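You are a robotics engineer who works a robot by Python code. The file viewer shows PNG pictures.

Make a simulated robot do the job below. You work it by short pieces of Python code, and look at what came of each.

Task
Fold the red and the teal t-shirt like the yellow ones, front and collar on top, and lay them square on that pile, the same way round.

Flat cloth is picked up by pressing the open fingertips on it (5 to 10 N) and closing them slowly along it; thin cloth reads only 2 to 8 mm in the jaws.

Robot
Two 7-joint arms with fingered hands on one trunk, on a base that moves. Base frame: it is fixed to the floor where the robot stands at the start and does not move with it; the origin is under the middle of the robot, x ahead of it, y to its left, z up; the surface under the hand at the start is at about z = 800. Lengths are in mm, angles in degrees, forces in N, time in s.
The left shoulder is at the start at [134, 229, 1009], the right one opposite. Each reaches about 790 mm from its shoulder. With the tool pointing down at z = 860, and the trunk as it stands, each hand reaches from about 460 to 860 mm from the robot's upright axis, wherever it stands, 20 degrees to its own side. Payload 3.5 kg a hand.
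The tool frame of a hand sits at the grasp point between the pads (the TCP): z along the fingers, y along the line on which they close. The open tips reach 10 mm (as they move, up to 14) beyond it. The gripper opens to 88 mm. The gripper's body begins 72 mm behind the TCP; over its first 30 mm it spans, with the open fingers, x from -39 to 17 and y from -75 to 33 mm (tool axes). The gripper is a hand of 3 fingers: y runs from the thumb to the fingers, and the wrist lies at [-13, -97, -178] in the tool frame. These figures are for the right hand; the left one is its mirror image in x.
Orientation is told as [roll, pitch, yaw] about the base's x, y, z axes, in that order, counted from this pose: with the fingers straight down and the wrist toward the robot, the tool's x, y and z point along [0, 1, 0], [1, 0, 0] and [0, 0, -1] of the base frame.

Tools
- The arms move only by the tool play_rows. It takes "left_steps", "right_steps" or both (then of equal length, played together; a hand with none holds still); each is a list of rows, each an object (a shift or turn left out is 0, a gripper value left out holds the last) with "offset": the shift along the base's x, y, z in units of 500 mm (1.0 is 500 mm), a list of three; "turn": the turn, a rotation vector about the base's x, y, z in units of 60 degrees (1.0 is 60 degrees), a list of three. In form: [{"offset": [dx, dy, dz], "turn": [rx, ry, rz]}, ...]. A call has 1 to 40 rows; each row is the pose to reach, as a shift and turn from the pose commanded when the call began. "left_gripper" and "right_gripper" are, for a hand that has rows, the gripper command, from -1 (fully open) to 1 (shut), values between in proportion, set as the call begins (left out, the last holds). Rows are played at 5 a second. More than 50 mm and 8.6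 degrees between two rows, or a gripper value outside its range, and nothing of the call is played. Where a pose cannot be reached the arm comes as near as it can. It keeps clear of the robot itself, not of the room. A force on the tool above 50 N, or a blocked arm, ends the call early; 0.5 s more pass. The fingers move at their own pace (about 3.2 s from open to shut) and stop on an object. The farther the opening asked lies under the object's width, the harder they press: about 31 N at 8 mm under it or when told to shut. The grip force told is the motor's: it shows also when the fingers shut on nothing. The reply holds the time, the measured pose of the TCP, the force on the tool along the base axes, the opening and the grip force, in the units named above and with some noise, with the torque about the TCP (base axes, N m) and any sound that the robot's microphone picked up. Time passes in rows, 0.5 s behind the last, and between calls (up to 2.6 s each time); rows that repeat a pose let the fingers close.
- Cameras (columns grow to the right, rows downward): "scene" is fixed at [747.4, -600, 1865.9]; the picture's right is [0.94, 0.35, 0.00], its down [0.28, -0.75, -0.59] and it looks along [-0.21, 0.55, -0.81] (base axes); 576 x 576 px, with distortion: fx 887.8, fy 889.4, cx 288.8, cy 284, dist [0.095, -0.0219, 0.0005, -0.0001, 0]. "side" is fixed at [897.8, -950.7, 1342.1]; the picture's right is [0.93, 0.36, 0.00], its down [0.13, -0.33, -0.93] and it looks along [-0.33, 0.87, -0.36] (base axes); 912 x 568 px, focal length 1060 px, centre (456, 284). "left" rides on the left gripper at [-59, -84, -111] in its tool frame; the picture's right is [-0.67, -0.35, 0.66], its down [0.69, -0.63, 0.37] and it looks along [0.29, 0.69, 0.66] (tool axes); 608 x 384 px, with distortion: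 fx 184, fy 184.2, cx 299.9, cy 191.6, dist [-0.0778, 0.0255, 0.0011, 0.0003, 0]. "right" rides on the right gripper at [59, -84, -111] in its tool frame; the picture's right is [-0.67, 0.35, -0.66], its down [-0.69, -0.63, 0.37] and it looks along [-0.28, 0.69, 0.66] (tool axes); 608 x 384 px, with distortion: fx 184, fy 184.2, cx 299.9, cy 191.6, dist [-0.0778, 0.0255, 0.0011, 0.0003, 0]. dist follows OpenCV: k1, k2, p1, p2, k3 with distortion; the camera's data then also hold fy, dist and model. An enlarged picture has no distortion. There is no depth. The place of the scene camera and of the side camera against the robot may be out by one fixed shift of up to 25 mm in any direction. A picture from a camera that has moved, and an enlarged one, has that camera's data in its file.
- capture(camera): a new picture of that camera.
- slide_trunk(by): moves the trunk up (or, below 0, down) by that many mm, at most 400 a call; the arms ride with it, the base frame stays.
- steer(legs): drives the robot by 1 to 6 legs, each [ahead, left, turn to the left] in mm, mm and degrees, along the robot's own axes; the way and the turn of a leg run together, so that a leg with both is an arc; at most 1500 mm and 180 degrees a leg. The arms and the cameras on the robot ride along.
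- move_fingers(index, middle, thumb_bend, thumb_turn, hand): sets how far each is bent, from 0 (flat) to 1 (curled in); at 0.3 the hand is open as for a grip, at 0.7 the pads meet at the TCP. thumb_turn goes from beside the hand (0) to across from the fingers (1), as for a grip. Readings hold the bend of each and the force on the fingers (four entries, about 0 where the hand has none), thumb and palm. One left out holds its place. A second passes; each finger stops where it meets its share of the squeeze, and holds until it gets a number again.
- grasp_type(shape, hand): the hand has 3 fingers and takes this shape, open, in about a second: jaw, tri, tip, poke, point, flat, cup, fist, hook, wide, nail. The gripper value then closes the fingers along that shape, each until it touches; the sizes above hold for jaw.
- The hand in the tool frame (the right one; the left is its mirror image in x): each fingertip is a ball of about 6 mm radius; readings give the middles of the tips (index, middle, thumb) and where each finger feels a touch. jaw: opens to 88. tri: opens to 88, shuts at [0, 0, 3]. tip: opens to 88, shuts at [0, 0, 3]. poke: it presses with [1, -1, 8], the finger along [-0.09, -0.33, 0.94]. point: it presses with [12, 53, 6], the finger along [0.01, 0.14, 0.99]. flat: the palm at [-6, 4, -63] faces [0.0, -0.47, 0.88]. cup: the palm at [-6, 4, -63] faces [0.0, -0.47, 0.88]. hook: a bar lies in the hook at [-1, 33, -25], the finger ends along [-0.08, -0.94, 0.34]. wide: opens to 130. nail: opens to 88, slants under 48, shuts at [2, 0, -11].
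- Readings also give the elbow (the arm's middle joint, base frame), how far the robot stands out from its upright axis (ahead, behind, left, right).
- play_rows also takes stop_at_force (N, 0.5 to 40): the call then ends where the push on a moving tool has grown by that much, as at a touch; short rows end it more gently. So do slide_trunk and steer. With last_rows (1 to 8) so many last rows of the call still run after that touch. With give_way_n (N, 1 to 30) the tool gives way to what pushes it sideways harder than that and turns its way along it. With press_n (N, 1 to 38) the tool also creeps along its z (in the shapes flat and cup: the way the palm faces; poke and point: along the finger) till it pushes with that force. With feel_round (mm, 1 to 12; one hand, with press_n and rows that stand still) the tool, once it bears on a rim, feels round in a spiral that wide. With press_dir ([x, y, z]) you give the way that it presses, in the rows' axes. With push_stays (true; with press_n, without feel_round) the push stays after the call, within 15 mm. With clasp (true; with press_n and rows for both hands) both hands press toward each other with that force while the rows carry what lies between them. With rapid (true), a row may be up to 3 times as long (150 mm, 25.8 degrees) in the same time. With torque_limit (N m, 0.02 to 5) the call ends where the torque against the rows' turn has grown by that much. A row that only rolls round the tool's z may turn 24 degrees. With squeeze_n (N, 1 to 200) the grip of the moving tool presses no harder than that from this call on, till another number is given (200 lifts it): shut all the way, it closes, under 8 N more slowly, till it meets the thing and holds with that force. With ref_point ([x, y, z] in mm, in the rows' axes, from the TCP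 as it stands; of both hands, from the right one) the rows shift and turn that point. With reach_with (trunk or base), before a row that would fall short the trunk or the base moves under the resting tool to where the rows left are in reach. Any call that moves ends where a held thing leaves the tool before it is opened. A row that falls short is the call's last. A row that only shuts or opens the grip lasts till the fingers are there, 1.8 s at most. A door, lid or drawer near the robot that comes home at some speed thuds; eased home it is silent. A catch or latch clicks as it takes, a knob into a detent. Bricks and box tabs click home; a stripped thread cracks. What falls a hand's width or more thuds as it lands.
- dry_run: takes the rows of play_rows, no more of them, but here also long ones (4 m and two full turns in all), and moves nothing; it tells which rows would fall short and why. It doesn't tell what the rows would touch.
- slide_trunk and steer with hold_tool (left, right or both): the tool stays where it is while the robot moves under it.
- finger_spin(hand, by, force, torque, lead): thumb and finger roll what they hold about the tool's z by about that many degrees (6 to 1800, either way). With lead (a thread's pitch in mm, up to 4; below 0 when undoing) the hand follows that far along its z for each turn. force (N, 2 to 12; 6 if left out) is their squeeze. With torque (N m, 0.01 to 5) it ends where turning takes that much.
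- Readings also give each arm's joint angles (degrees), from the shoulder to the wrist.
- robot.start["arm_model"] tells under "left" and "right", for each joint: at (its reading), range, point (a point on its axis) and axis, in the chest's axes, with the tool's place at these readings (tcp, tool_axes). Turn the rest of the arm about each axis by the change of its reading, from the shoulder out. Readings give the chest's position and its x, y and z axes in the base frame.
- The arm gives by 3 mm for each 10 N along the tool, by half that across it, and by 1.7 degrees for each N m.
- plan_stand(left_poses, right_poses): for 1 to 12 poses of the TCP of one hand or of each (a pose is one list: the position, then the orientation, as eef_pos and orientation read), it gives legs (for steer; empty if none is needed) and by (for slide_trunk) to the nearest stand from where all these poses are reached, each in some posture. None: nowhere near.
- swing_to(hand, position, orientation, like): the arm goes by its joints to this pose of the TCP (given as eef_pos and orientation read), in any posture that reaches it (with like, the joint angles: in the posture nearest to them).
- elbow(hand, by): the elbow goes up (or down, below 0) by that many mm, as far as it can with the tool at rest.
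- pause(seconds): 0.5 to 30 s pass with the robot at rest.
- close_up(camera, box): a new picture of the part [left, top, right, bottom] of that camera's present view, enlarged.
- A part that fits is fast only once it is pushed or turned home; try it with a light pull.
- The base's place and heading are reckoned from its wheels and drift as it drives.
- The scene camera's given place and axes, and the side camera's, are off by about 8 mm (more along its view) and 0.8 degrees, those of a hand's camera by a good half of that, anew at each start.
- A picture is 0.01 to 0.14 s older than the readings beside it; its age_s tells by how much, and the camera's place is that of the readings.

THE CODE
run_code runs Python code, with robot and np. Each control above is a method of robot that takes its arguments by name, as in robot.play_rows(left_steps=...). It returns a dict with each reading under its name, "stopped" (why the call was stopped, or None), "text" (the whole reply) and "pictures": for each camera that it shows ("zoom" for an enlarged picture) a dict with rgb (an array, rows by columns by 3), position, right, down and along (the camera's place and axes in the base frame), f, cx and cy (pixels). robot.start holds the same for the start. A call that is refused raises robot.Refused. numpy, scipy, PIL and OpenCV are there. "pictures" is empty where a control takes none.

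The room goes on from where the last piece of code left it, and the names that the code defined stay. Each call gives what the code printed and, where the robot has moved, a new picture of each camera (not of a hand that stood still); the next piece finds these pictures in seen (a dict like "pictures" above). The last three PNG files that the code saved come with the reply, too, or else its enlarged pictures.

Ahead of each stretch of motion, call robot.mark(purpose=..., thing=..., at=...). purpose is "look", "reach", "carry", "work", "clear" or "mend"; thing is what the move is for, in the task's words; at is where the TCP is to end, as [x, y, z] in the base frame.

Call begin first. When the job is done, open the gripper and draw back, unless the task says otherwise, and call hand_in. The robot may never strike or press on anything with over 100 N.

Request:
begin()

```text
The code runs in /workdir/runs/start0.
clock: 0.0
left_eef_pos: [409.0, 247.2, 1107.6]
left_orientation: [-0.1, 0.0, 0.0]
left_ft_force: [0.0, 0.0, 0.0]
left_wrist_torque: [0.0, 0.0, 0.0]
left_gripper_width: 87.6
left_gripper_force: 0.2
left_shape: jaw
left_bend: [0.3, 0.3, 0.3, 0.97]
left_finger forces: [0.1, 0.0, 0.0, 0.0, 0.1, 0.0]
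left_fingertips: [[-4.5, 49.0, 1.4], [9.1, 50.5, 2.7], [-0.3, -49.6, 1.1]]
left_joint angles: [151.7, 98.3, -72.8, 123.4, 151.9, -124.3, 103.8]
left_elbow: [213.0, 489.0, 1143.0]
right_eef_pos: [418.9, -143.2, 1102.4]
right_orientation: [0.1, 0.1, -0.1]
right_ft_force: [0.0, 0.0, 0.0]
right_wrist_torque: [0.0, 0.0, 0.0]
right_gripper_width: 87.6
right_gripper_force: 0.1
right_shape: jaw
right_bend: [0.3, 0.3, 0.3, 0.97]
right_finger forces: [0.1, 0.0, 0.0, 0.0, 0.0, 0.0]
right_fingertips: [[5.4, 48.5, 2.0], [-8.8, 50.2, 3.0], [0.1, -50.4, 0.4]]
right_joint angles: [144.7, 77.3, -63.3, 121.4, -120.9, 128.5, -147.2]
right_elbow: [294.0, -423.0, 1178.0]
trunk travel left (down, up): [-86.0, 369.0]
robot x, y, heading: [-1.6, 2.3, 0.3]
stands out: [480.0, 240.0, 550.0, 490.0]
chest position: [79.1, 0.4, 991.6]
chest axes: [[0.9359, -0.0001, -0.3523], [0.0, 1.0, -0.0004], [0.3523, 0.0004, 0.9359]]
at 0 s; pictures: scene, right, left, side
```

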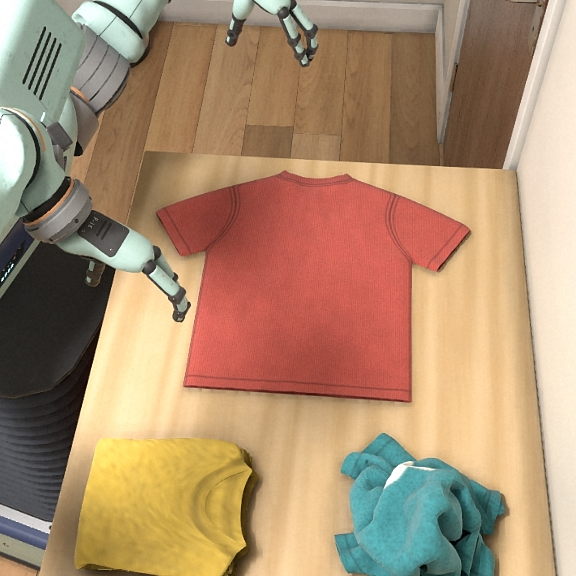

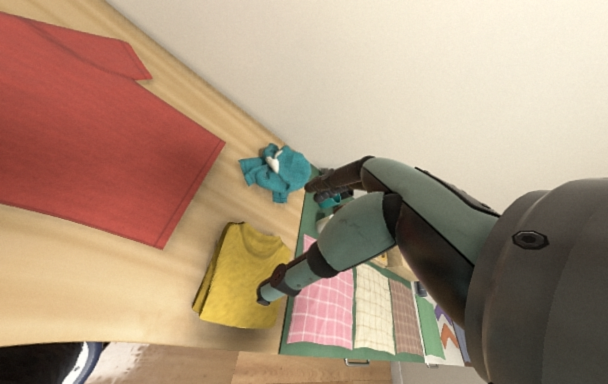

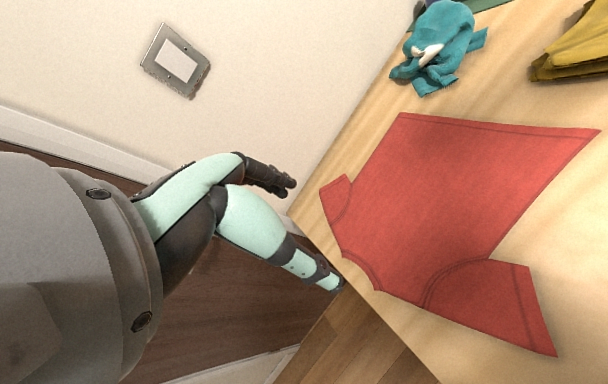

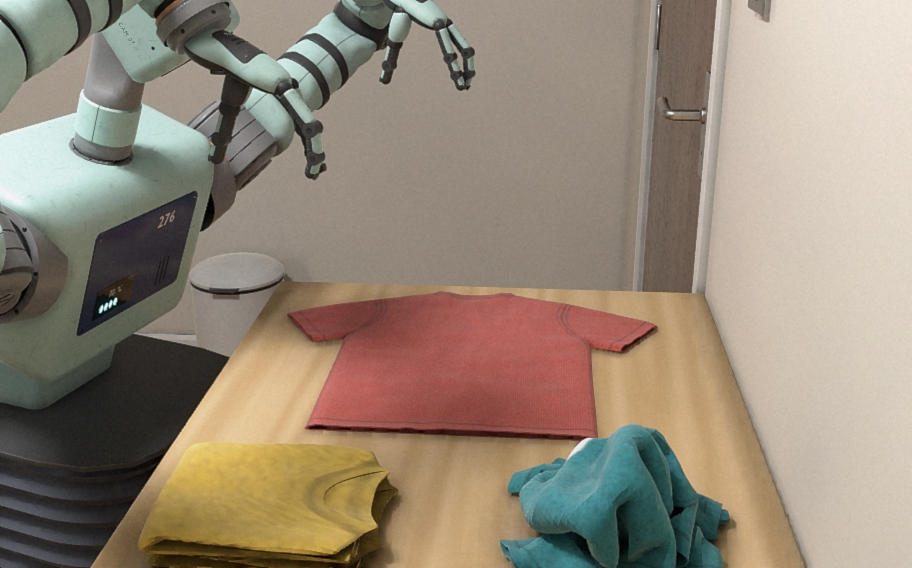

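```python
import cv2, json
from PIL import Image
st=robot.start
print(st.keys())
for k,p in st['pictures'].items():
    print(k,{a:(b if a!='rgb' else b.shape) for a,b in p.items()})
print(st['arm_model'])
z1=robot.close_up(camera='scene',box=[40,400,300,576])
z2=robot.close_up(camera='side',box=[120,400,420,568])
z3=robot.close_up(camera='scene',box=[310,400,560,576])
print({a:(b if a!='rgb' else b.shape) for a,b in z1['pictures']['zoom'].items()})
```

```text
dict_keys(['stopped', 'text', 'clock', 'left_eef_pos', 'left_orientation', 'left_ft_force', 'left_wrist_torque', 'left_gripper_width', 'left_gripper_force', 'left_shape', 'left_bend', 'left_finger forces', 'left_fingertips', 'left_joint angles', 'left_elbow', 'right_eef_pos', 'right_orientation', 'right_ft_force', 'right_wrist_torque', 'right_gripper_width', 'right_gripper_force', 'right_shape', 'right_bend', 'right_finger forces', 'right_fingertips', 'right_joint angles', 'right_elbow', 'trunk travel left (down, up)', 'robot x, y, heading', 'stands out', 'chest position', 'chest axes', 'pictures', 'arm_model'])
scene {'position': array([ 747.4, -600. , 1865.9]), 'right': array([0.9358, 0.3526, 0.    ]), 'down': array([ 0.2843, -0.7545, -0.5915]), 'along': array([-0.2086,  0.5535, -0.8063]), 'f': 887.8, 'cx': 288.8, 'cy': 284.0, 'fy': 889.4, 'dist': array([ 0.095 , -0.0219,  0.0005, -0.0001,  0.    ]), 'model': 'radial', 'age_s': 0.12, 'rgb': (576, 576, 3)}
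right {'position': array([ 335.2,  -84.4, 1213.6]), 'right': array([ 0.3487, -0.671 ,  0.6544]), 'down': array([-0.6314, -0.6842, -0.365 ]), 'along': array([ 0.6927, -0.2859, -0.6621]), 'f': 184.0, 'cx': 299.9, 'cy': 191.6, 'fy': 184.2, 'dist': array([-0.0778,  0.0255,  0.0011,  0.0003,  0.    ]), 'model': 'radial', 'age_s': 0.105, 'rgb': (384, 608, 3)}
left {'position': array([ 323.8,  188.2, 1218.5]), 'right': array([-0.3487, -0.6713, -0.6541]), 'down': array([-0.629 ,  0.6849, -0.3677]), 'along': array([ 0.6949,  0.2832, -0.6611]), 'f': 184.0, 'cx': 299.9, 'cy': 191.6, 'fy': 184.2, 'dist': array([-0.0778,  0.0255,  0.0011,  0.0003,  0.    ]), 'model': 'radial', 'age_s': 0.108, 'rgb': (384, 608, 3)}
side {'position': array([ 897.8, -950.7, 1342.1]), 'right': array([0.9339, 0.3575, 0.    ]), 'down': array([ 0.1281, -0.3346, -0.9336]), 'along': array([-0.3338,  0.8719, -0.3583]), 'f': 1059.9, 'cx': 456.0, 'cy': 284.0, 'age_s': 0.121, 'rgb': (568, 912, 3)}
{'left': {'at': [151.7, 98.29, -72.76, 123.44, 151.88, -124.34, 103.76], 'range': [[-66.0, 170.0], [-23.0, 147.0], [-147.0, 147.0], [2.0, 144.0], [-164.0, 164.0], [-164.0, 164.0], [-172.0, 172.0]], 'point': [[35.9, 172.6, 0.3], [45.2, 228.9, 36.1], [51.7, 310.6, 74.3], [72.0, 488.6, 188.9], [87.1, 425.3, 259.5], [109.1, 259.0, 357.7], [155.6, 259.0, 328.4]], 'axis': [[0.0013, -0.9552, -0.2959], [-0.8822, -0.1404, 0.4494], [-0.0716, -0.9034, -0.4227], [0.9805, 0.014, -0.1961], [-0.1133, 0.8554, -0.5054], [-0.8711, 0.2058, -0.446], [-0.8466, 0.0002, 0.5322]], 'slides': [False, False, False, False, False, False, False], 'tcp': [262.9, 246.3, 226.0], 'tool_axes': [[0.0, 1.0, -0.0004], [0.9345, 0.0001, 0.3559], [0.3559, -0.0004, -0.9345]]}, 'right': {'at': [144.68, 77.31, -63.32, 121.41, -120.94, 128.49, -147.25], 'range': [[-66.0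, 170.0], [-23.0, 147.0], [-147.0, 147.0], [2.0, 144.0], [-164.0, 164.0], [-164.0, 164.0], [-172.0, 172.0]], 'point': [[35.9, -173.4, 0.1], [47.3, -230.1, 34.7], [73.1, -294.1, 93.0], [135.6, -423.6, 249.9], [136.4, -343.1, 302.2], [120.5, -157.1, 356.4], [167.0, -157.0, 327.0]], 'axis': [[-0.001, -0.9554, 0.2952], [0.8181, -0.1705, -0.5492], [0.2856, -0.7084, 0.6454], [-0.9551, -0.1551, 0.2524], [-0.0817, 0.9568, 0.2789], [0.1728, 0.7302, -0.661], [0.8455, 0.0015, -0.5339]], 'slides': [False, False, False, False, False, False, False], 'tcp': [274.0, -144.1, 224.4], 'tool_axes': [[0.0001, 1.0, 0.0029], [0.9353, -0.0011, 0.3539], [0.3539, 0.0027, -0.9353]]}}
{'position': array([ 747.4, -600. , 1865.9]), 'right': array([0.9358, 0.3526, 0.    ]), 'down': array([ 0.2843, -0.7545, -0.5915]), 'along': array([-0.2086,  0.5535, -0.8063]), 'f': 1984.0, 'cx': 550.9, 'cy': -75.1, 'age_s': 0.12, 'rgb': (576, 576, 3)}
at 0 s; pictures: 002_zoom.png, 003_zoom.png, 004_zoom.png
```

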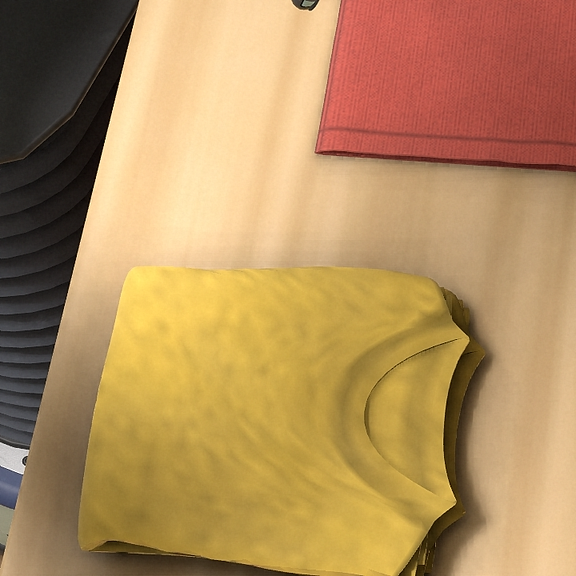

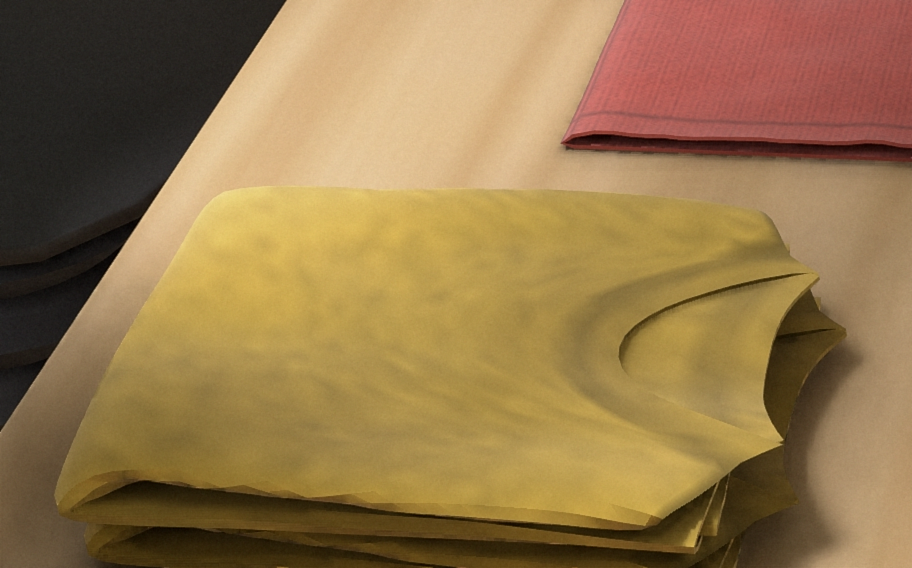

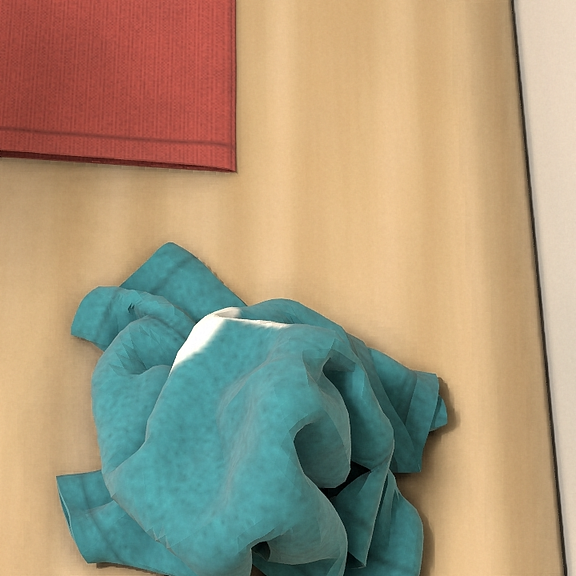

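```python
def proj(p,P):
    P=np.asarray(P,float); d=P-p['position']
    zc=d@p['along']; x=(d@p['right'])/zc; y=(d@p['down'])/zc
    if 'dist' in p and p['dist'] is not None:
        k1,k2,p1,p2,k3=p['dist']; r2=x*x+y*y
        f=1+k1*r2+k2*r2*r2+k3*r2**3
        x,y=x*f+2*p1*x*y+p2*(r2+2*x*x), y*f+p1*(r2+2*y*y)+2*p2*x*y
    u=p['f']*x+p['cx']; v=p.get('fy',p['f'])*y+p['cy']
    return np.stack([np.where(zc>0,u,-1e4),np.where(zc>0,v,-1e4)],-1)
def ray(p,u,v):
    K=np.array([[p['f'],0,p['cx']],[0,p.get('fy',p['f']),p['cy']],[0,0,1]])
    dist=np.array(p['dist']) if 'dist' in p and p['dist'] is not None else np.zeros(5)
    x,y=cv2.undistortPointsIter(np.array([[[u,v]]],float),K,dist,None,None,(cv2.TERM_CRITERIA_COUNT|cv2.TERM_CRITERIA_EPS,100,1e-9))[0,0]
    d=p['along']+x*p['right']+y*p['down']
    return d/np.linalg.norm(d)
def hit(p,u,v,z=800):
    d=ray(p,u,v); t=(z-p['position'][2])/d[2]
    return p['position']+t*d
def tri(obs):
    A=np.zeros((3,3));b=np.zeros(3)
    for p,u,v in obs:
        d=ray(p,u,v); M=np.eye(3)-np.outer(d,d); A+=M; b+=M@p['position']
    X=np.linalg.solve(A,b)
    return X,[round(float(np.linalg.norm(np.cross(X-p['position'],ray(p,u,v)))),1) for p,u,v in obs]
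def top(p,z=800,xr=(150,1000),yr=(-650,450),s=1.0,grid=50,name=None):
    # picture: right = +x, up = +y
    xs=np.arange(xr[0],xr[1],1/s); ys=np.arange(yr[1],yr[0],-1/s)
    X,Y=np.meshgrid(xs,ys); P=np.stack([X,Y,np.full_like(X,z)],-1)
    uv=proj(p,P).astype(np.float32)
    im=cv2.remap(np.ascontiguousarray(p['rgb']),uv[...,0],uv[...,1],cv2.INTER_CUBIC)
    if grid:
        ov=im.copy()
        for x in range(int(np.ceil(xr[0]/grid))*grid,xr[1],grid):
            c=int((x-xr[0])*s); cv2.line(ov,(c,0),(c,im.shape[0]),(255,255,255) if x%100 else (0,0,0),1)
        for y in range(int(np.ceil(yr[0]/grid))*grid,yr[1],grid):
            r=int((yr[1]-y)*s); cv2.line(ov,(0,r),(im.shape[1],r),(255,255,255) if y%100 else (0,0,0),1)
        im=cv2.addWeighted(im,0.75,ov,0.25,0)
        for x in range(int(np.ceil(xr[0]/100))*100,xr[1],100):
            cv2.putText(im,str(x),(int((x-xr[0])*s)+2,12),0,0.45,(0,0,255),1)
        for y in range(int(np.ceil(yr[0]/100))*100,yr[1],100):
            cv2.putText(im,str(y),(2,int((yr[1]-y)*s)-2),0,0.45,(0,0,255),1)
    if name: Image.fromarray(im).save(name)
    return im
P0=st['pictures']
top(P0['scene'],xr=(100,1100),yr=(-700,450),name='a.png',s=0.9)
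top(P0['side'],xr=(100,1100),yr=(-700,450),name='b.png',s=0.9)
top(P0['right'],xr=(100,1100),yr=(-700,450),name='c.png',s=0.9)
```

```text
at 0 s; pictures: a.png, b.png, c.png
```

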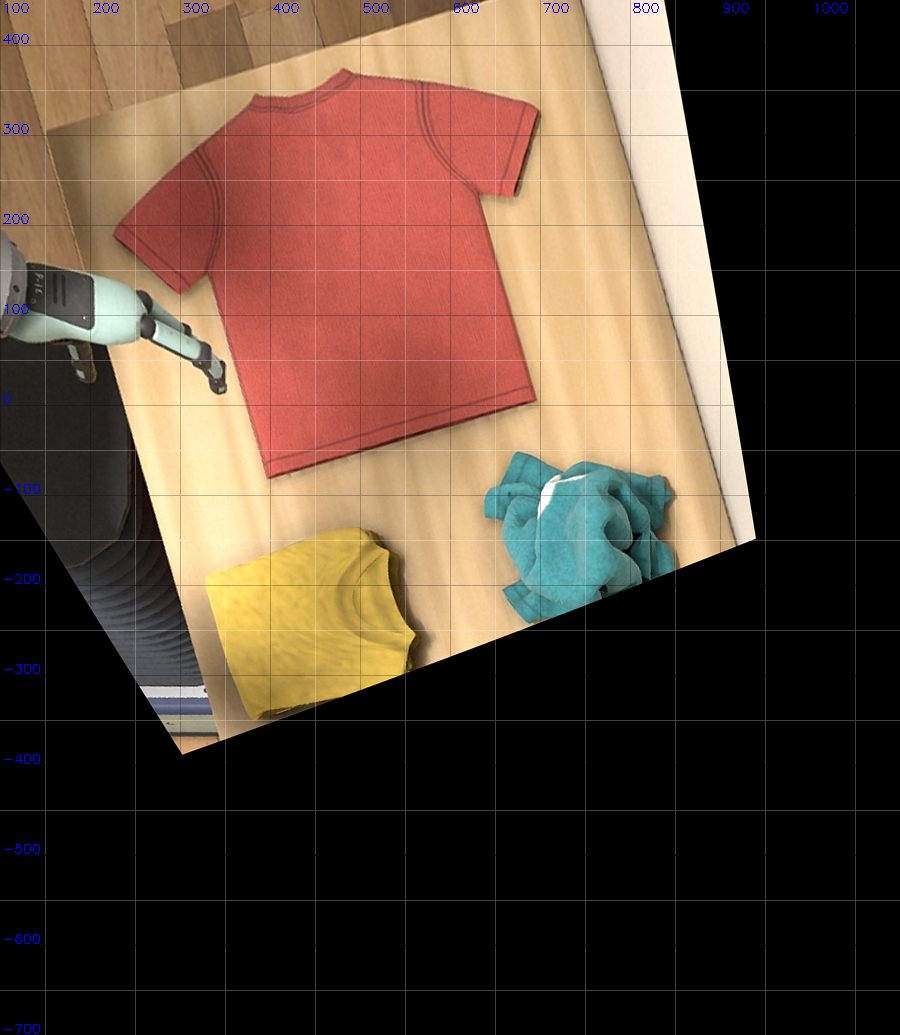

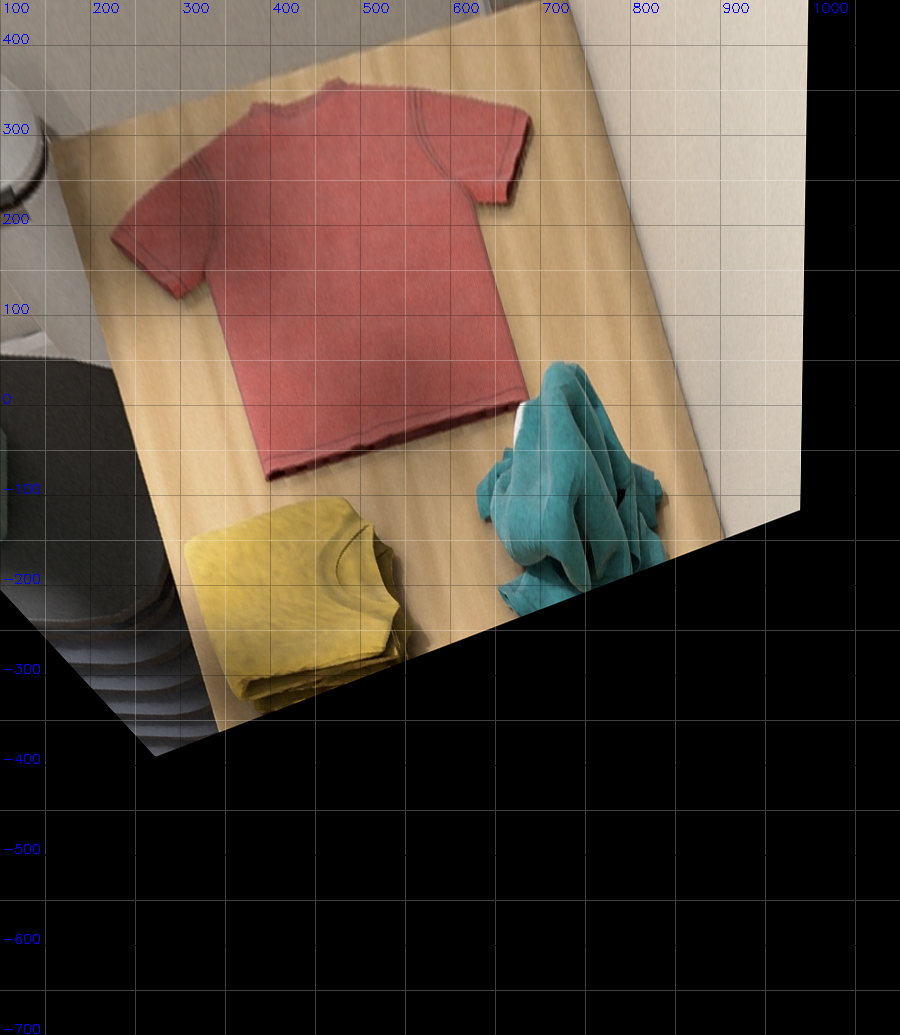

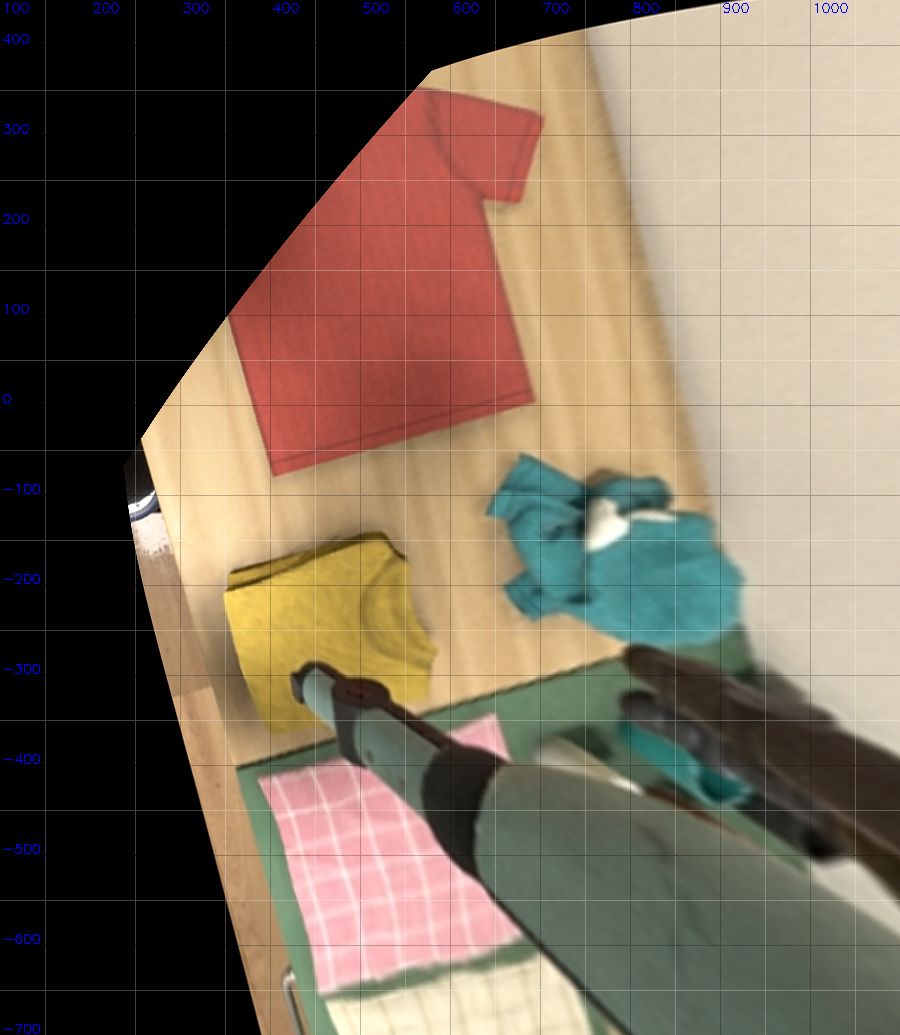

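```python
A=np.radians(15.7)
U=np.array([np.cos(A),np.sin(A),0]); V=np.array([-np.sin(A),np.cos(A),0]); Z=np.array([0,0,1.])
def W(u,v,z=800): return u*U+v*V+z*Z
def T(P): P=np.asarray(P,float); return np.array([P@U,P@V,P[2]])
def topt(p,z=800,ur=(180,900),vr=(-540,300),s=1.0,grid=50,name=None):
    us=np.arange(ur[0],ur[1],1/s); vs=np.arange(vr[1],vr[0],-1/s)
    X,Y=np.meshgrid(us,vs); P=X[...,None]*U+Y[...,None]*V+z*Z
    uv=proj(p,P).astype(np.float32)
    im=cv2.remap(np.ascontiguousarray(p['rgb']),uv[...,0],uv[...,1],cv2.INTER_CUBIC)
    if grid:
        ov=im.copy()
        for x in range(int(np.ceil(ur[0]/grid))*grid,ur[1],grid):
            c=int(round((x-ur[0])*s)); cv2.line(ov,(c,0),(c,im.shape[0]),(255,255,255) if x%100 else (0,0,0),1)
        for y in range(int(np.ceil(vr[0]/grid))*grid,vr[1],grid):
            r=int(round((vr[1]-y)*s)); cv2.line(ov,(0,r),(im.shape[1],r),(255,255,255) if y%100 else (0,0,0),1)
        im=cv2.addWeighted(im,0.75,ov,0.25,0)
        st_=100 if s<1.9 else 50
        for x in range(int(np.ceil(ur[0]/st_))*st_,ur[1],st_):
            cv2.putText(im,str(x),(int((x-ur[0])*s)+2,12),0,0.45,(0,0,255),1)
        for y in range(int(np.ceil(vr[0]/st_))*st_,vr[1],st_):
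            cv2.putText(im,str(y),(2,int((vr[1]-y)*s)-2),0,0.45,(0,0,255),1)
    if name: Image.fromarray(im).save(name)
    return im
a=topt(P0['scene']); b=topt(P0['left']); 
Image.fromarray(np.hstack([a,b])).save('a.png')
z4=robot.close_up(camera='right',box=[170,205,320,345])
z5=robot.close_up(camera='left',box=[500,0,608,100])
Image.fromarray(z4['pictures']['zoom']['rgb']).save('b.png')
Image.fromarray(z5['pictures']['zoom']['rgb']).save('c.png')
```

```text
at 0 s; pictures: a.png, b.png, c.png
```

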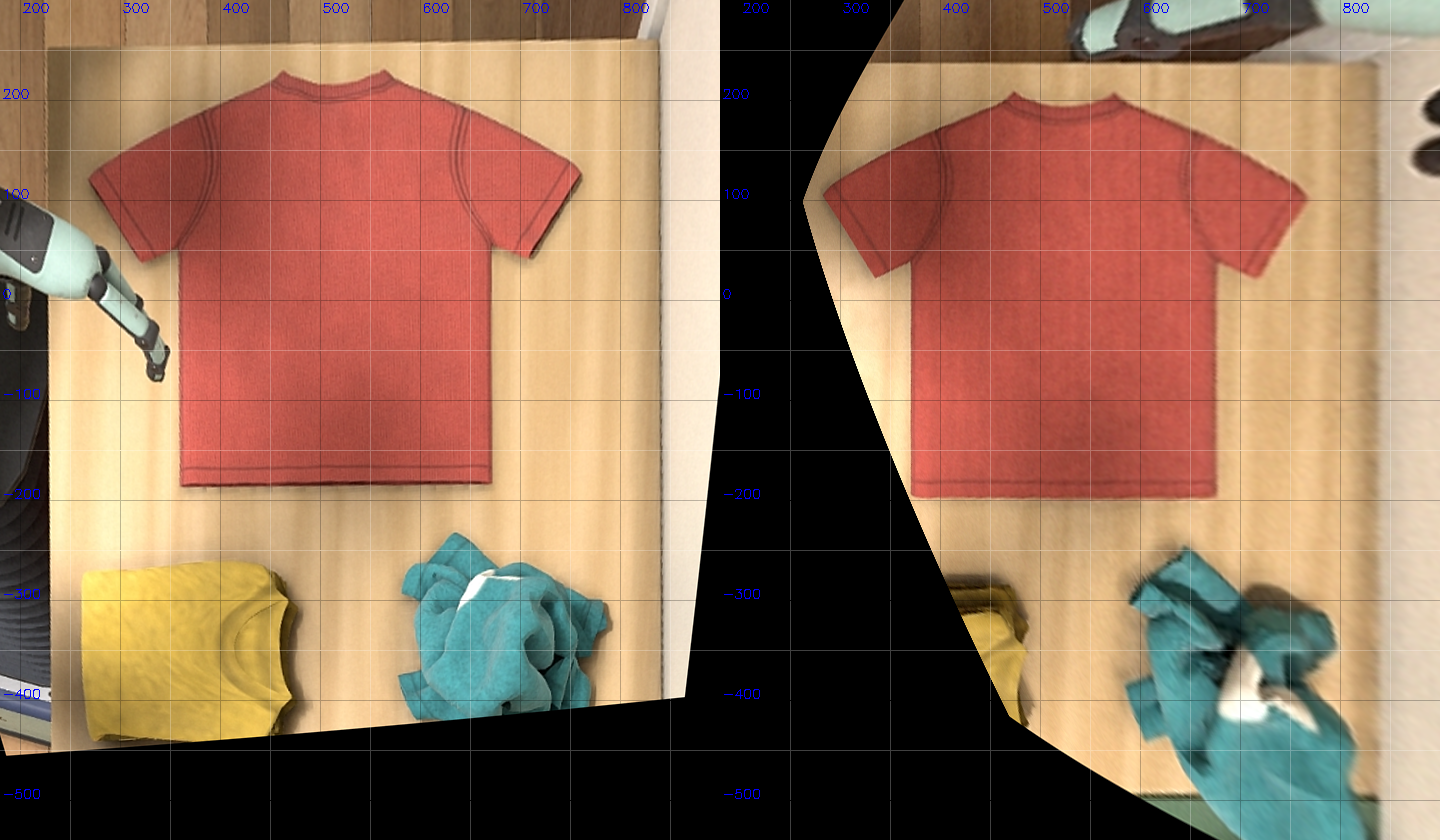

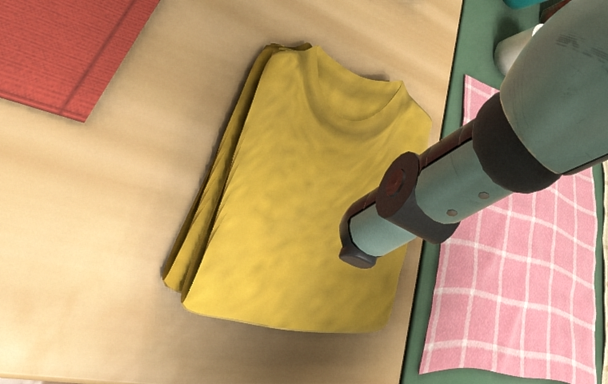

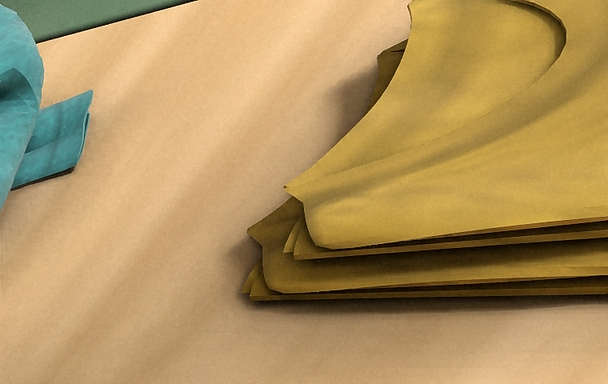

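```python
from scipy.spatial.transform import Rotation as Rot
R0=np.array([[0,1,0],[1,0,0],[0,0,-1.]]).T
def Rof(o): return Rot.from_euler('xyz',o,degrees=True).as_matrix()@R0
def oof(R): return Rot.from_matrix(R@R0.T).as_euler('xyz',degrees=True)
def tips(r,h):
    return np.array(r[h+'_eef_pos'])+np.array(r[h+'_fingertips'])@Rof(r[h+'_orientation']).T
def zoom(cam,box): return robot.close_up(camera=cam,box=[int(b) for b in box])['pictures']['zoom']
def mark(p,pts,col=(255,0,255),r=3):
    im=p['rgb'].copy()
    for q in proj(p,np.atleast_2d(pts)):
        if abs(q[0])<5000: cv2.circle(im,(int(round(q[0])),int(round(q[1]))),r,col,1)
    return im
TT=np.vstack([tips(st,'left'),tips(st,'right')]); print(TT)
za=zoom('scene',[215,0,335,120]); zb=zoom('scene',[70,230,200,360])
zc=zoom('side',[190,100,350,200]); zd=zoom('side',[350,20,510,120])
Image.fromarray(np.hstack([mark(za,TT),mark(zb,TT)])).save('a.png')
Image.fromarray(mark(zc,TT)).save('b.png');Image.fromarray(mark(zd,TT)).save('c.png')
for z in (za,zb,zc,zd): print(proj(z,TT).round(0).tolist())
```

```text
[[ 458.          242.69756339 1106.20785611]
 [ 459.5         256.29527375 1104.88412162]
 [ 359.4         246.8980806  1106.50052527]
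 [ 467.40580892 -137.88116803 1100.32478243]
 [ 469.07923458 -152.08234338 1099.29703479]
 [ 368.49963145 -143.01133654 1102.0881403 ]]
[[453.0, 349.0], [475.0, 322.0], [117.0, 253.0], [-101.0, 1470.0], [-120.0, 1526.0], [-518.0, 1354.0]]
[[1060.0, -692.0], [1080.0, -716.0], [749.0, -780.0], [549.0, 343.0], [531.0, 395.0], [163.0, 236.0]]
[[1588.0, -69.0], [1616.0, -74.0], [1169.0, -104.0], [799.0, 395.0], [766.0, 425.0], [233.0, 335.0]]
[[679.0, 385.0], [708.0, 381.0], [260.0, 350.0], [-110.0, 850.0], [-143.0, 879.0], [-676.0, 790.0]]
at 0 s; pictures: a.png, b.png, c.png
```

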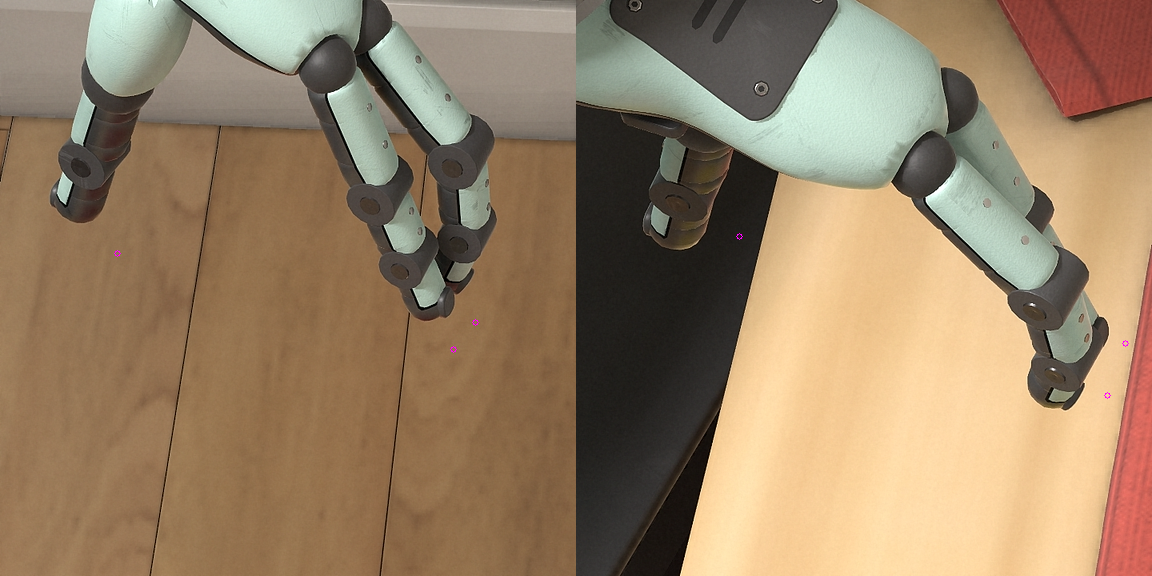

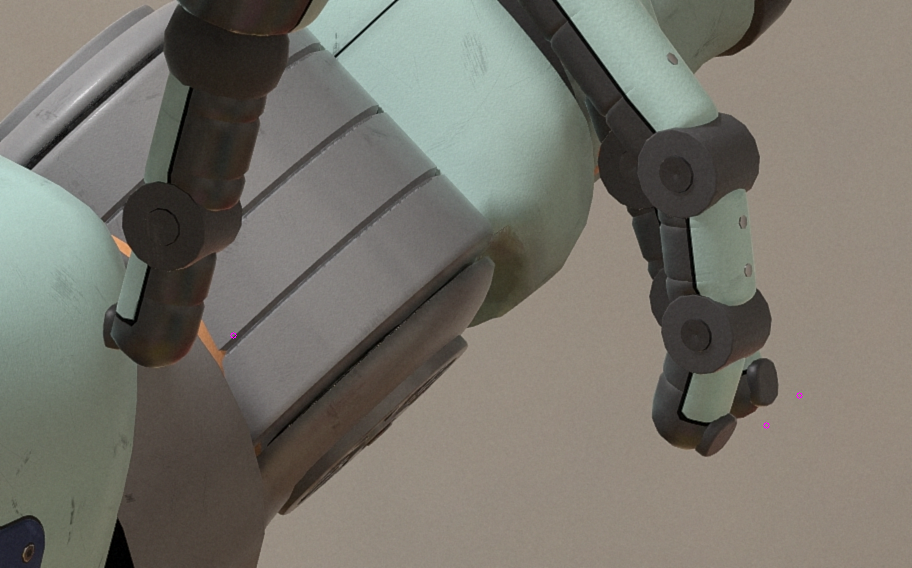

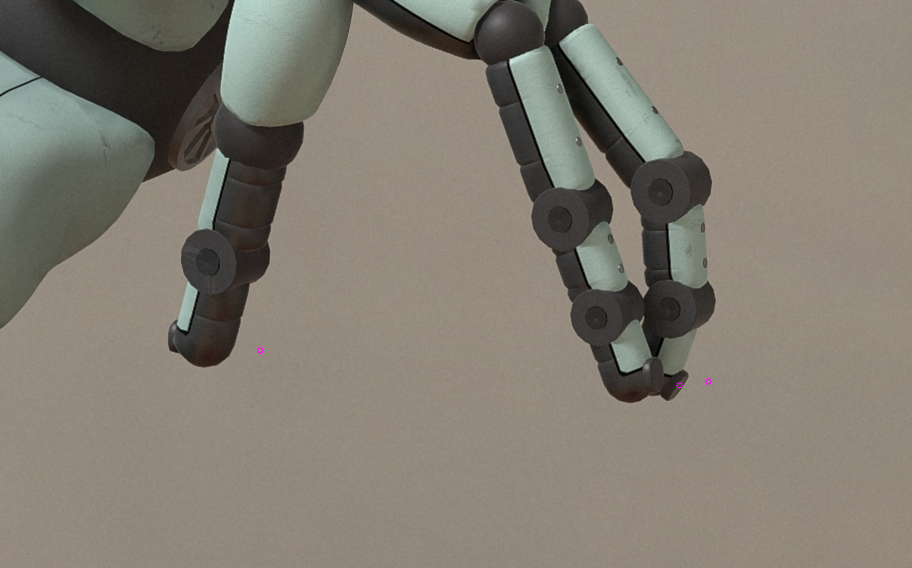

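```python
def redmask(im):
    hsv=cv2.cvtColor(im,cv2.COLOR_RGB2HSV)
    m=((hsv[...,0]<6)|(hsv[...,0]>170))&(hsv[...,1]>90)&(hsv[...,2]>40)
    return m.astype(np.uint8)
def bigc(m):
    cs,_=cv2.findContours(m,cv2.RETR_EXTERNAL,cv2.CHAIN_APPROX_NONE)
    return max(cs,key=cv2.contourArea)[:,0]
for k in P0:
    c=bigc(redmask(P0[k]['rgb']))
    ap=cv2.approxPolyDP(c[:,None],2.5,True)[:,0]
    print(k,[(tuple(a.tolist()),T(hit(P0[k],*a,805))[:2].round().astype(int).tolist()) for a in ap])
```

```text
scene [((157, 213), [272, 115]), ((180, 254), [321, 37]), ((207, 251), [361, 47]), ((184, 385), [362, -187]), ((410, 399), [670, -182]), ((410, 264), [668, 48]), ((414, 262), [674, 53]), ((437, 269), [709, 42]), ((466, 234), [754, 114]), ((466, 227), [754, 128]), ((346, 175), [564, 222]), ((306, 179), [500, 208]), ((286, 172), [466, 220]), ((200, 195), [334, 159])]
right [((0, 13), [630, 182]), ((0, 202), [367, -1]), ((69, 218), [368, -56]), ((162, 247), [370, -183]), ((223, 142), [660, -178]), ((134, 82), [665, 43]), ((150, 76), [709, 37]), ((127, 44), [752, 111])]
left [((320, 190), [755, 103]), ((342, 255), [573, 202]), ((360, 265), [525, 189]), ((375, 288), [473, 203]), ((518, 345), [303, 122]), ((555, 355), [285, 105]), ((527, 268), [335, 26]), ((489, 260), [367, 41]), ((487, 256), [372, 37]), ((530, 202), [372, -66]), ((597, 130), [373, -191]), ((511, 126), [449, -190]), ((401, 113), [665, -190]), ((352, 183), [670, 38]), ((343, 175), [713, 30])]
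side [((289, 314), [270, 106]), ((313, 340), [320, 26]), ((344, 339), [358, 32]), ((306, 427), [361, -195]), ((322, 425), [377, -189]), ((332, 429), [389, -197]), ((423, 430), [484, -190]), ((430, 433), [492, -196]), ((444, 431), [506, -190]), ((576, 439), [642, -194]), ((596, 436), [663, -186]), ((590, 347), [662, 36]), ((620, 351), [698, 28]), ((654, 328), [745, 103]), ((642, 321), [731, 124]), ((510, 294), [557, 204]), ((459, 296), [487, 190]), ((439, 292), [458, 202]), ((319, 307), [304, 133])]
at 0 s; pictures: none, as the robot has not moved
```

```python
feat={'hemN':((362,-187),(-1,-1)),'hemF':((668,-184),(1,-1)),'slN1':((272,115),(-1,0.2)),'slN2':((322,35),(0.1,-1)),
      'slF1':((758,120),(1,0.2)),'slF2':((709,38),(-0.1,-1)),'colN':((465,220),(-0.3,1)),'colF':((564,220),(0.3,1))}
obs=[]
tiles=[]
for k in P0:
    row=[]
    for f,((u,v),d) in feat.items():
        q=proj(P0[k],W(u,v-8,805)); H,Wd=P0[k]['rgb'].shape[:2]
        if not(0<q[0]<Wd and 0<q[1]<H): row.append(np.zeros((170,170,3),np.uint8)); continue
        hw=30
        l=int(np.clip(q[0]-hw,0,Wd-2*hw)); t=int(np.clip(q[1]-hw,0,H-2*hw))
        z=zoom(k,[l,t,l+2*hw,t+2*hw])
        m=cv2.morphologyEx(redmask(z['rgb']),cv2.MORPH_OPEN,np.ones((3,3),np.uint8))
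        c=bigc(m)[::2]
        dd=np.stack([(c[:,0]-z['cx'])/z['f'],(c[:,1]-z['cy'])/z['f']],1)
        r=z['along']+dd[:,:1]*z['right']+dd[:,1:]*z['down']
        P=z['position']+r*((805-z['position'][2])/r[:,2])[:,None]
        uv=np.stack([P@U,P@V],1)
        ok=np.linalg.norm(uv-[u,v-8],axis=1)<30
        if not ok.any(): row.append(np.zeros((170,170,3),np.uint8)); continue
        i=np.argmax(np.where(ok,uv@np.array(d),-1e9))
        obs.append((k,f,z,c[i].astype(float)))
        im=z['rgb'].copy(); cv2.circle(im,tuple(int(a) for a in c[i]),6,(0,0,255),2)
        im=cv2.copyMakeBorder(im,170,170,170,170,0); im=im[c[i][1]:c[i][1]+340,c[i][0]:c[i][0]+340]
        row.append(cv2.resize(im,(170,170)))
        print(k,f,uv[i].round(1))
    tiles.append(np.hstack(row))
Image.fromarray(np.vstack(tiles)).save('a.png')
```

```text
scene hemN [ 361.1 -189.1]
scene hemF [ 671.6 -186.4]
scene slN1 [269.5 116.2]
scene slN2 [323.4  33.3]
scene slF1 [760.6 122. ]
scene slF2 [707.4  37.4]
scene colN [463.5 223.9]
scene colF [564.  225.5]
right hemN [ 365.4 -185.9]
right hemF [ 664.5 -185.2]
right slF1 [757.6 110.9]
right slF2 [705.1  30.5]
left hemF [ 670.1 -189.5]
left slN1 [282.9 105.6]
left slN2 [335.   23.5]
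left slF1 [757.9 104. ]
left slF2 [707.6  23.6]
left colN [471.1 207.1]
left colF [569.2 206.6]
side hemN [ 360.  -197.6]
side hemF [ 664.2 -189.7]
side slN1 [268.1 106.3]
side slN2 [320.3  20.4]
side slF1 [748.6 110.2]
side slF2 [701.4  25.2]
side colN [459.  206.3]
side colF [556.5 208.3]
at 0 s; pictures: a.png
```

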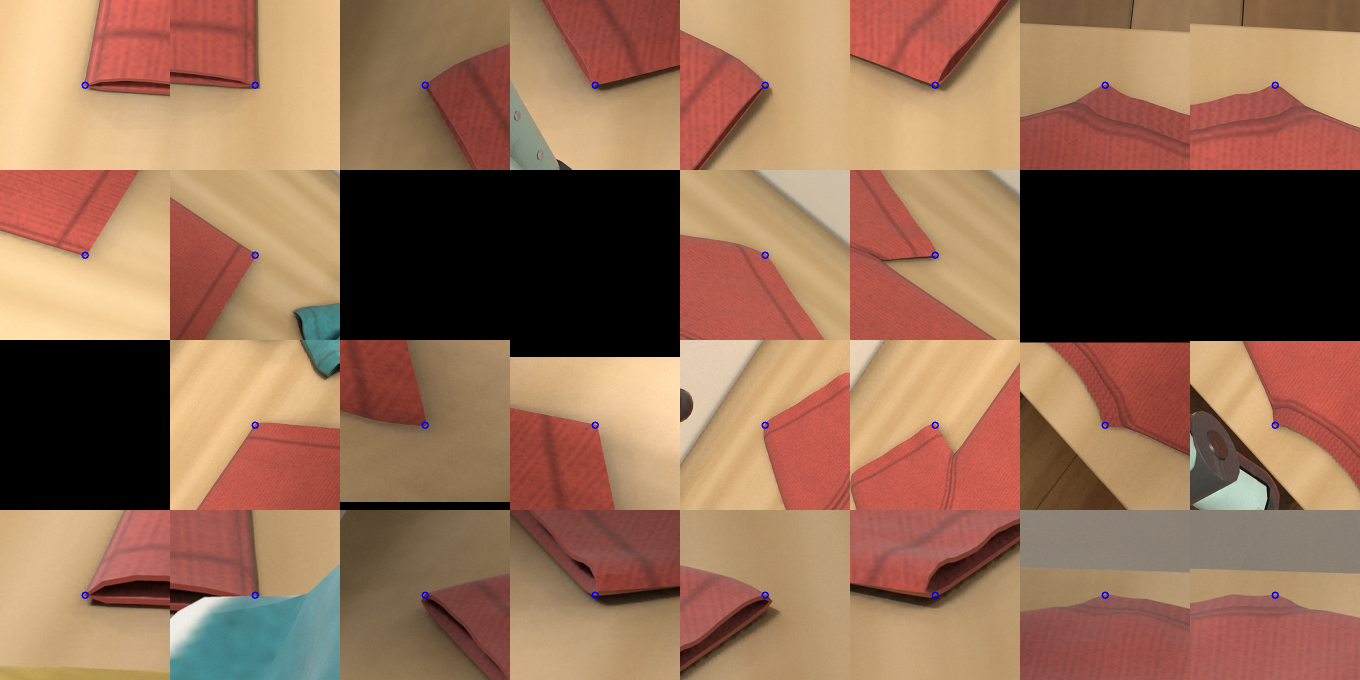

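```python
from scipy.optimize import least_squares
obs2=[o for o in obs if not (o[0]=='side' and o[1]=='hemF')]
known=[('scene',za,(80,198),TT[2]),('scene',za,(428,297),TT[0]),('scene',zb,(98,224),TT[5]),('scene',zb,(478,383),TT[4]),
       ('side',zc,(158,330),TT[5]),('side',zc,(688,415),TT[4]),('side',zd,(207,338),TT[2]),('side',zd,(628,374),TT[0])]
fn=list(feat); cams=['scene','side','left','right']
def adj(p,dp,dr):
    q=dict(p); R=Rot.from_rotvec(np.radians(dr)).as_matrix()
    q['position']=p['position']+dp
    for a in('right','down','along'): q[a]=R@p[a]
    return q
def unpack(x):
    C={c:(x[6*i:6*i+3]+(x[24:27] if i<2 else 0),x[6*i+3:6*i+6]) for i,c in enumerate(cams)}
    return C,{f:x[27+3*i:30+3*i] for i,f in enumerate(fn)}
def perp(p,px,X):
    d=ray(p,*px); e=X-p['position']; e=e-(e@d)*d
    return np.array([e@p['right'],e@p['down']])
def res(x):
    C,F=unpack(x); r=[]
    for i in range(4):
        r+=list(x[6*i:6*i+3]/(5 if i<2 else 2.7)); r+=list(x[6*i+3:6*i+6]/(0.5 if i<2 else 0.3))
    r+=list(x[24:27]/12)
    for k,f,z,px in obs2: r+=list(perp(adj(z,*C[k]),px,F[f])/(2.5 if f=='slF1' else 1.2))
    for k,z,px,X in known: r+=list(perp(adj(z,*C[k]),px,X)/1.2)
    zs=np.array([F[f][2] for f in fn]); r+=list((zs-zs.mean())/2.5)
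    return np.array(r)
x0=np.concatenate([np.zeros(27)]+[W(*feat[f][0],805) for f in fn])
sol=least_squares(res,x0); CAL,F=unpack(sol.x)
print(np.sqrt(np.mean(sol.fun**2)))
for c in cams: print(c,CAL[c][0].round(1),CAL[c][1].round(2))
for f in fn: print(f,T(F[f]).round(1))
```

```text
0.5336889597468945
scene [  6.3  23.3 -23.4] [-0.52  0.29  0.02]
side [ 0.2 15.5 -7.3] [ 0.09  0.02 -0.22]
left [-0.9  0.3  1.1] [ 0.03 -0.03  0.24]
right [ 3.  -1.   0.5] [-0.24 -0.29  0.06]
hemN [ 370.3 -190.1  804.6]
hemF [ 672.4 -188.9  804. ]
slN1 [281.9 105.6 806.5]
slN2 [333.6  24.  805.9]
slF1 [757.6 106.5 807.1]
slF2 [708.2  26.1 806.2]
colN [470.4 208.4 805.5]
colF [567.7 208.1 806.4]
at 0 s; pictures: none, as the robot has not moved
```

```python
def cal(p,k): return adj(p,*CAL[k]) if k in('scene','side') else p
def cap(k): return cal(robot.capture(camera=k)['pictures'][k],k)
def zc_(k,box): return cal(zoom(k,box),k)
S1=cal(z1['pictures']['zoom'],'scene'); S2=cal(z2['pictures']['zoom'],'side'); S4=z4['pictures']['zoom']; S5=z5['pictures']['zoom']
for nm,o in {'colL':[(S1,470,338),(S2,819,276),(S4,317,47),(S5,285,188)],'colR':[(S1,457,504),(S2,783,443),(S4,403,80)],
             'neck':[(S1,364,420),(S2,620,356)],'lowcolL':[(S1,486,352),(S2,846,331),(S5,247,231)],'cornR':[(S1,80,548),(S2,56,505)]}.items():
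    X,e=tri(o); print(nm,T(X).round(1),e)
a=topt(cal(P0['scene'],'scene'),z=828,ur=(230,530),vr=(-520,-220),s=2)
b=topt(S4,z=828,ur=(230,530),vr=(-520,-220),s=2)
Image.fromarray(np.hstack([a,b])).save('a.png')
topt(cal(P0['scene'],'scene'),z=803,name='b.png',s=1.2)
```

```text
colL [ 475.8 -312.5  830.6] [2.3, 2.0, 4.7, 2.4]
colR [ 480.1 -404.3  832. ] [1.8, 2.2, 3.0]
neck [ 427.8 -364.7  833.7] [0.5, 0.5]
lowcolL [ 485.1 -311.8  812.2] [1.1, 0.3, 1.4]
cornR [ 291.5 -443.5  829.8] [0.7, 0.7]
at 0 s; pictures: a.png, b.png
```

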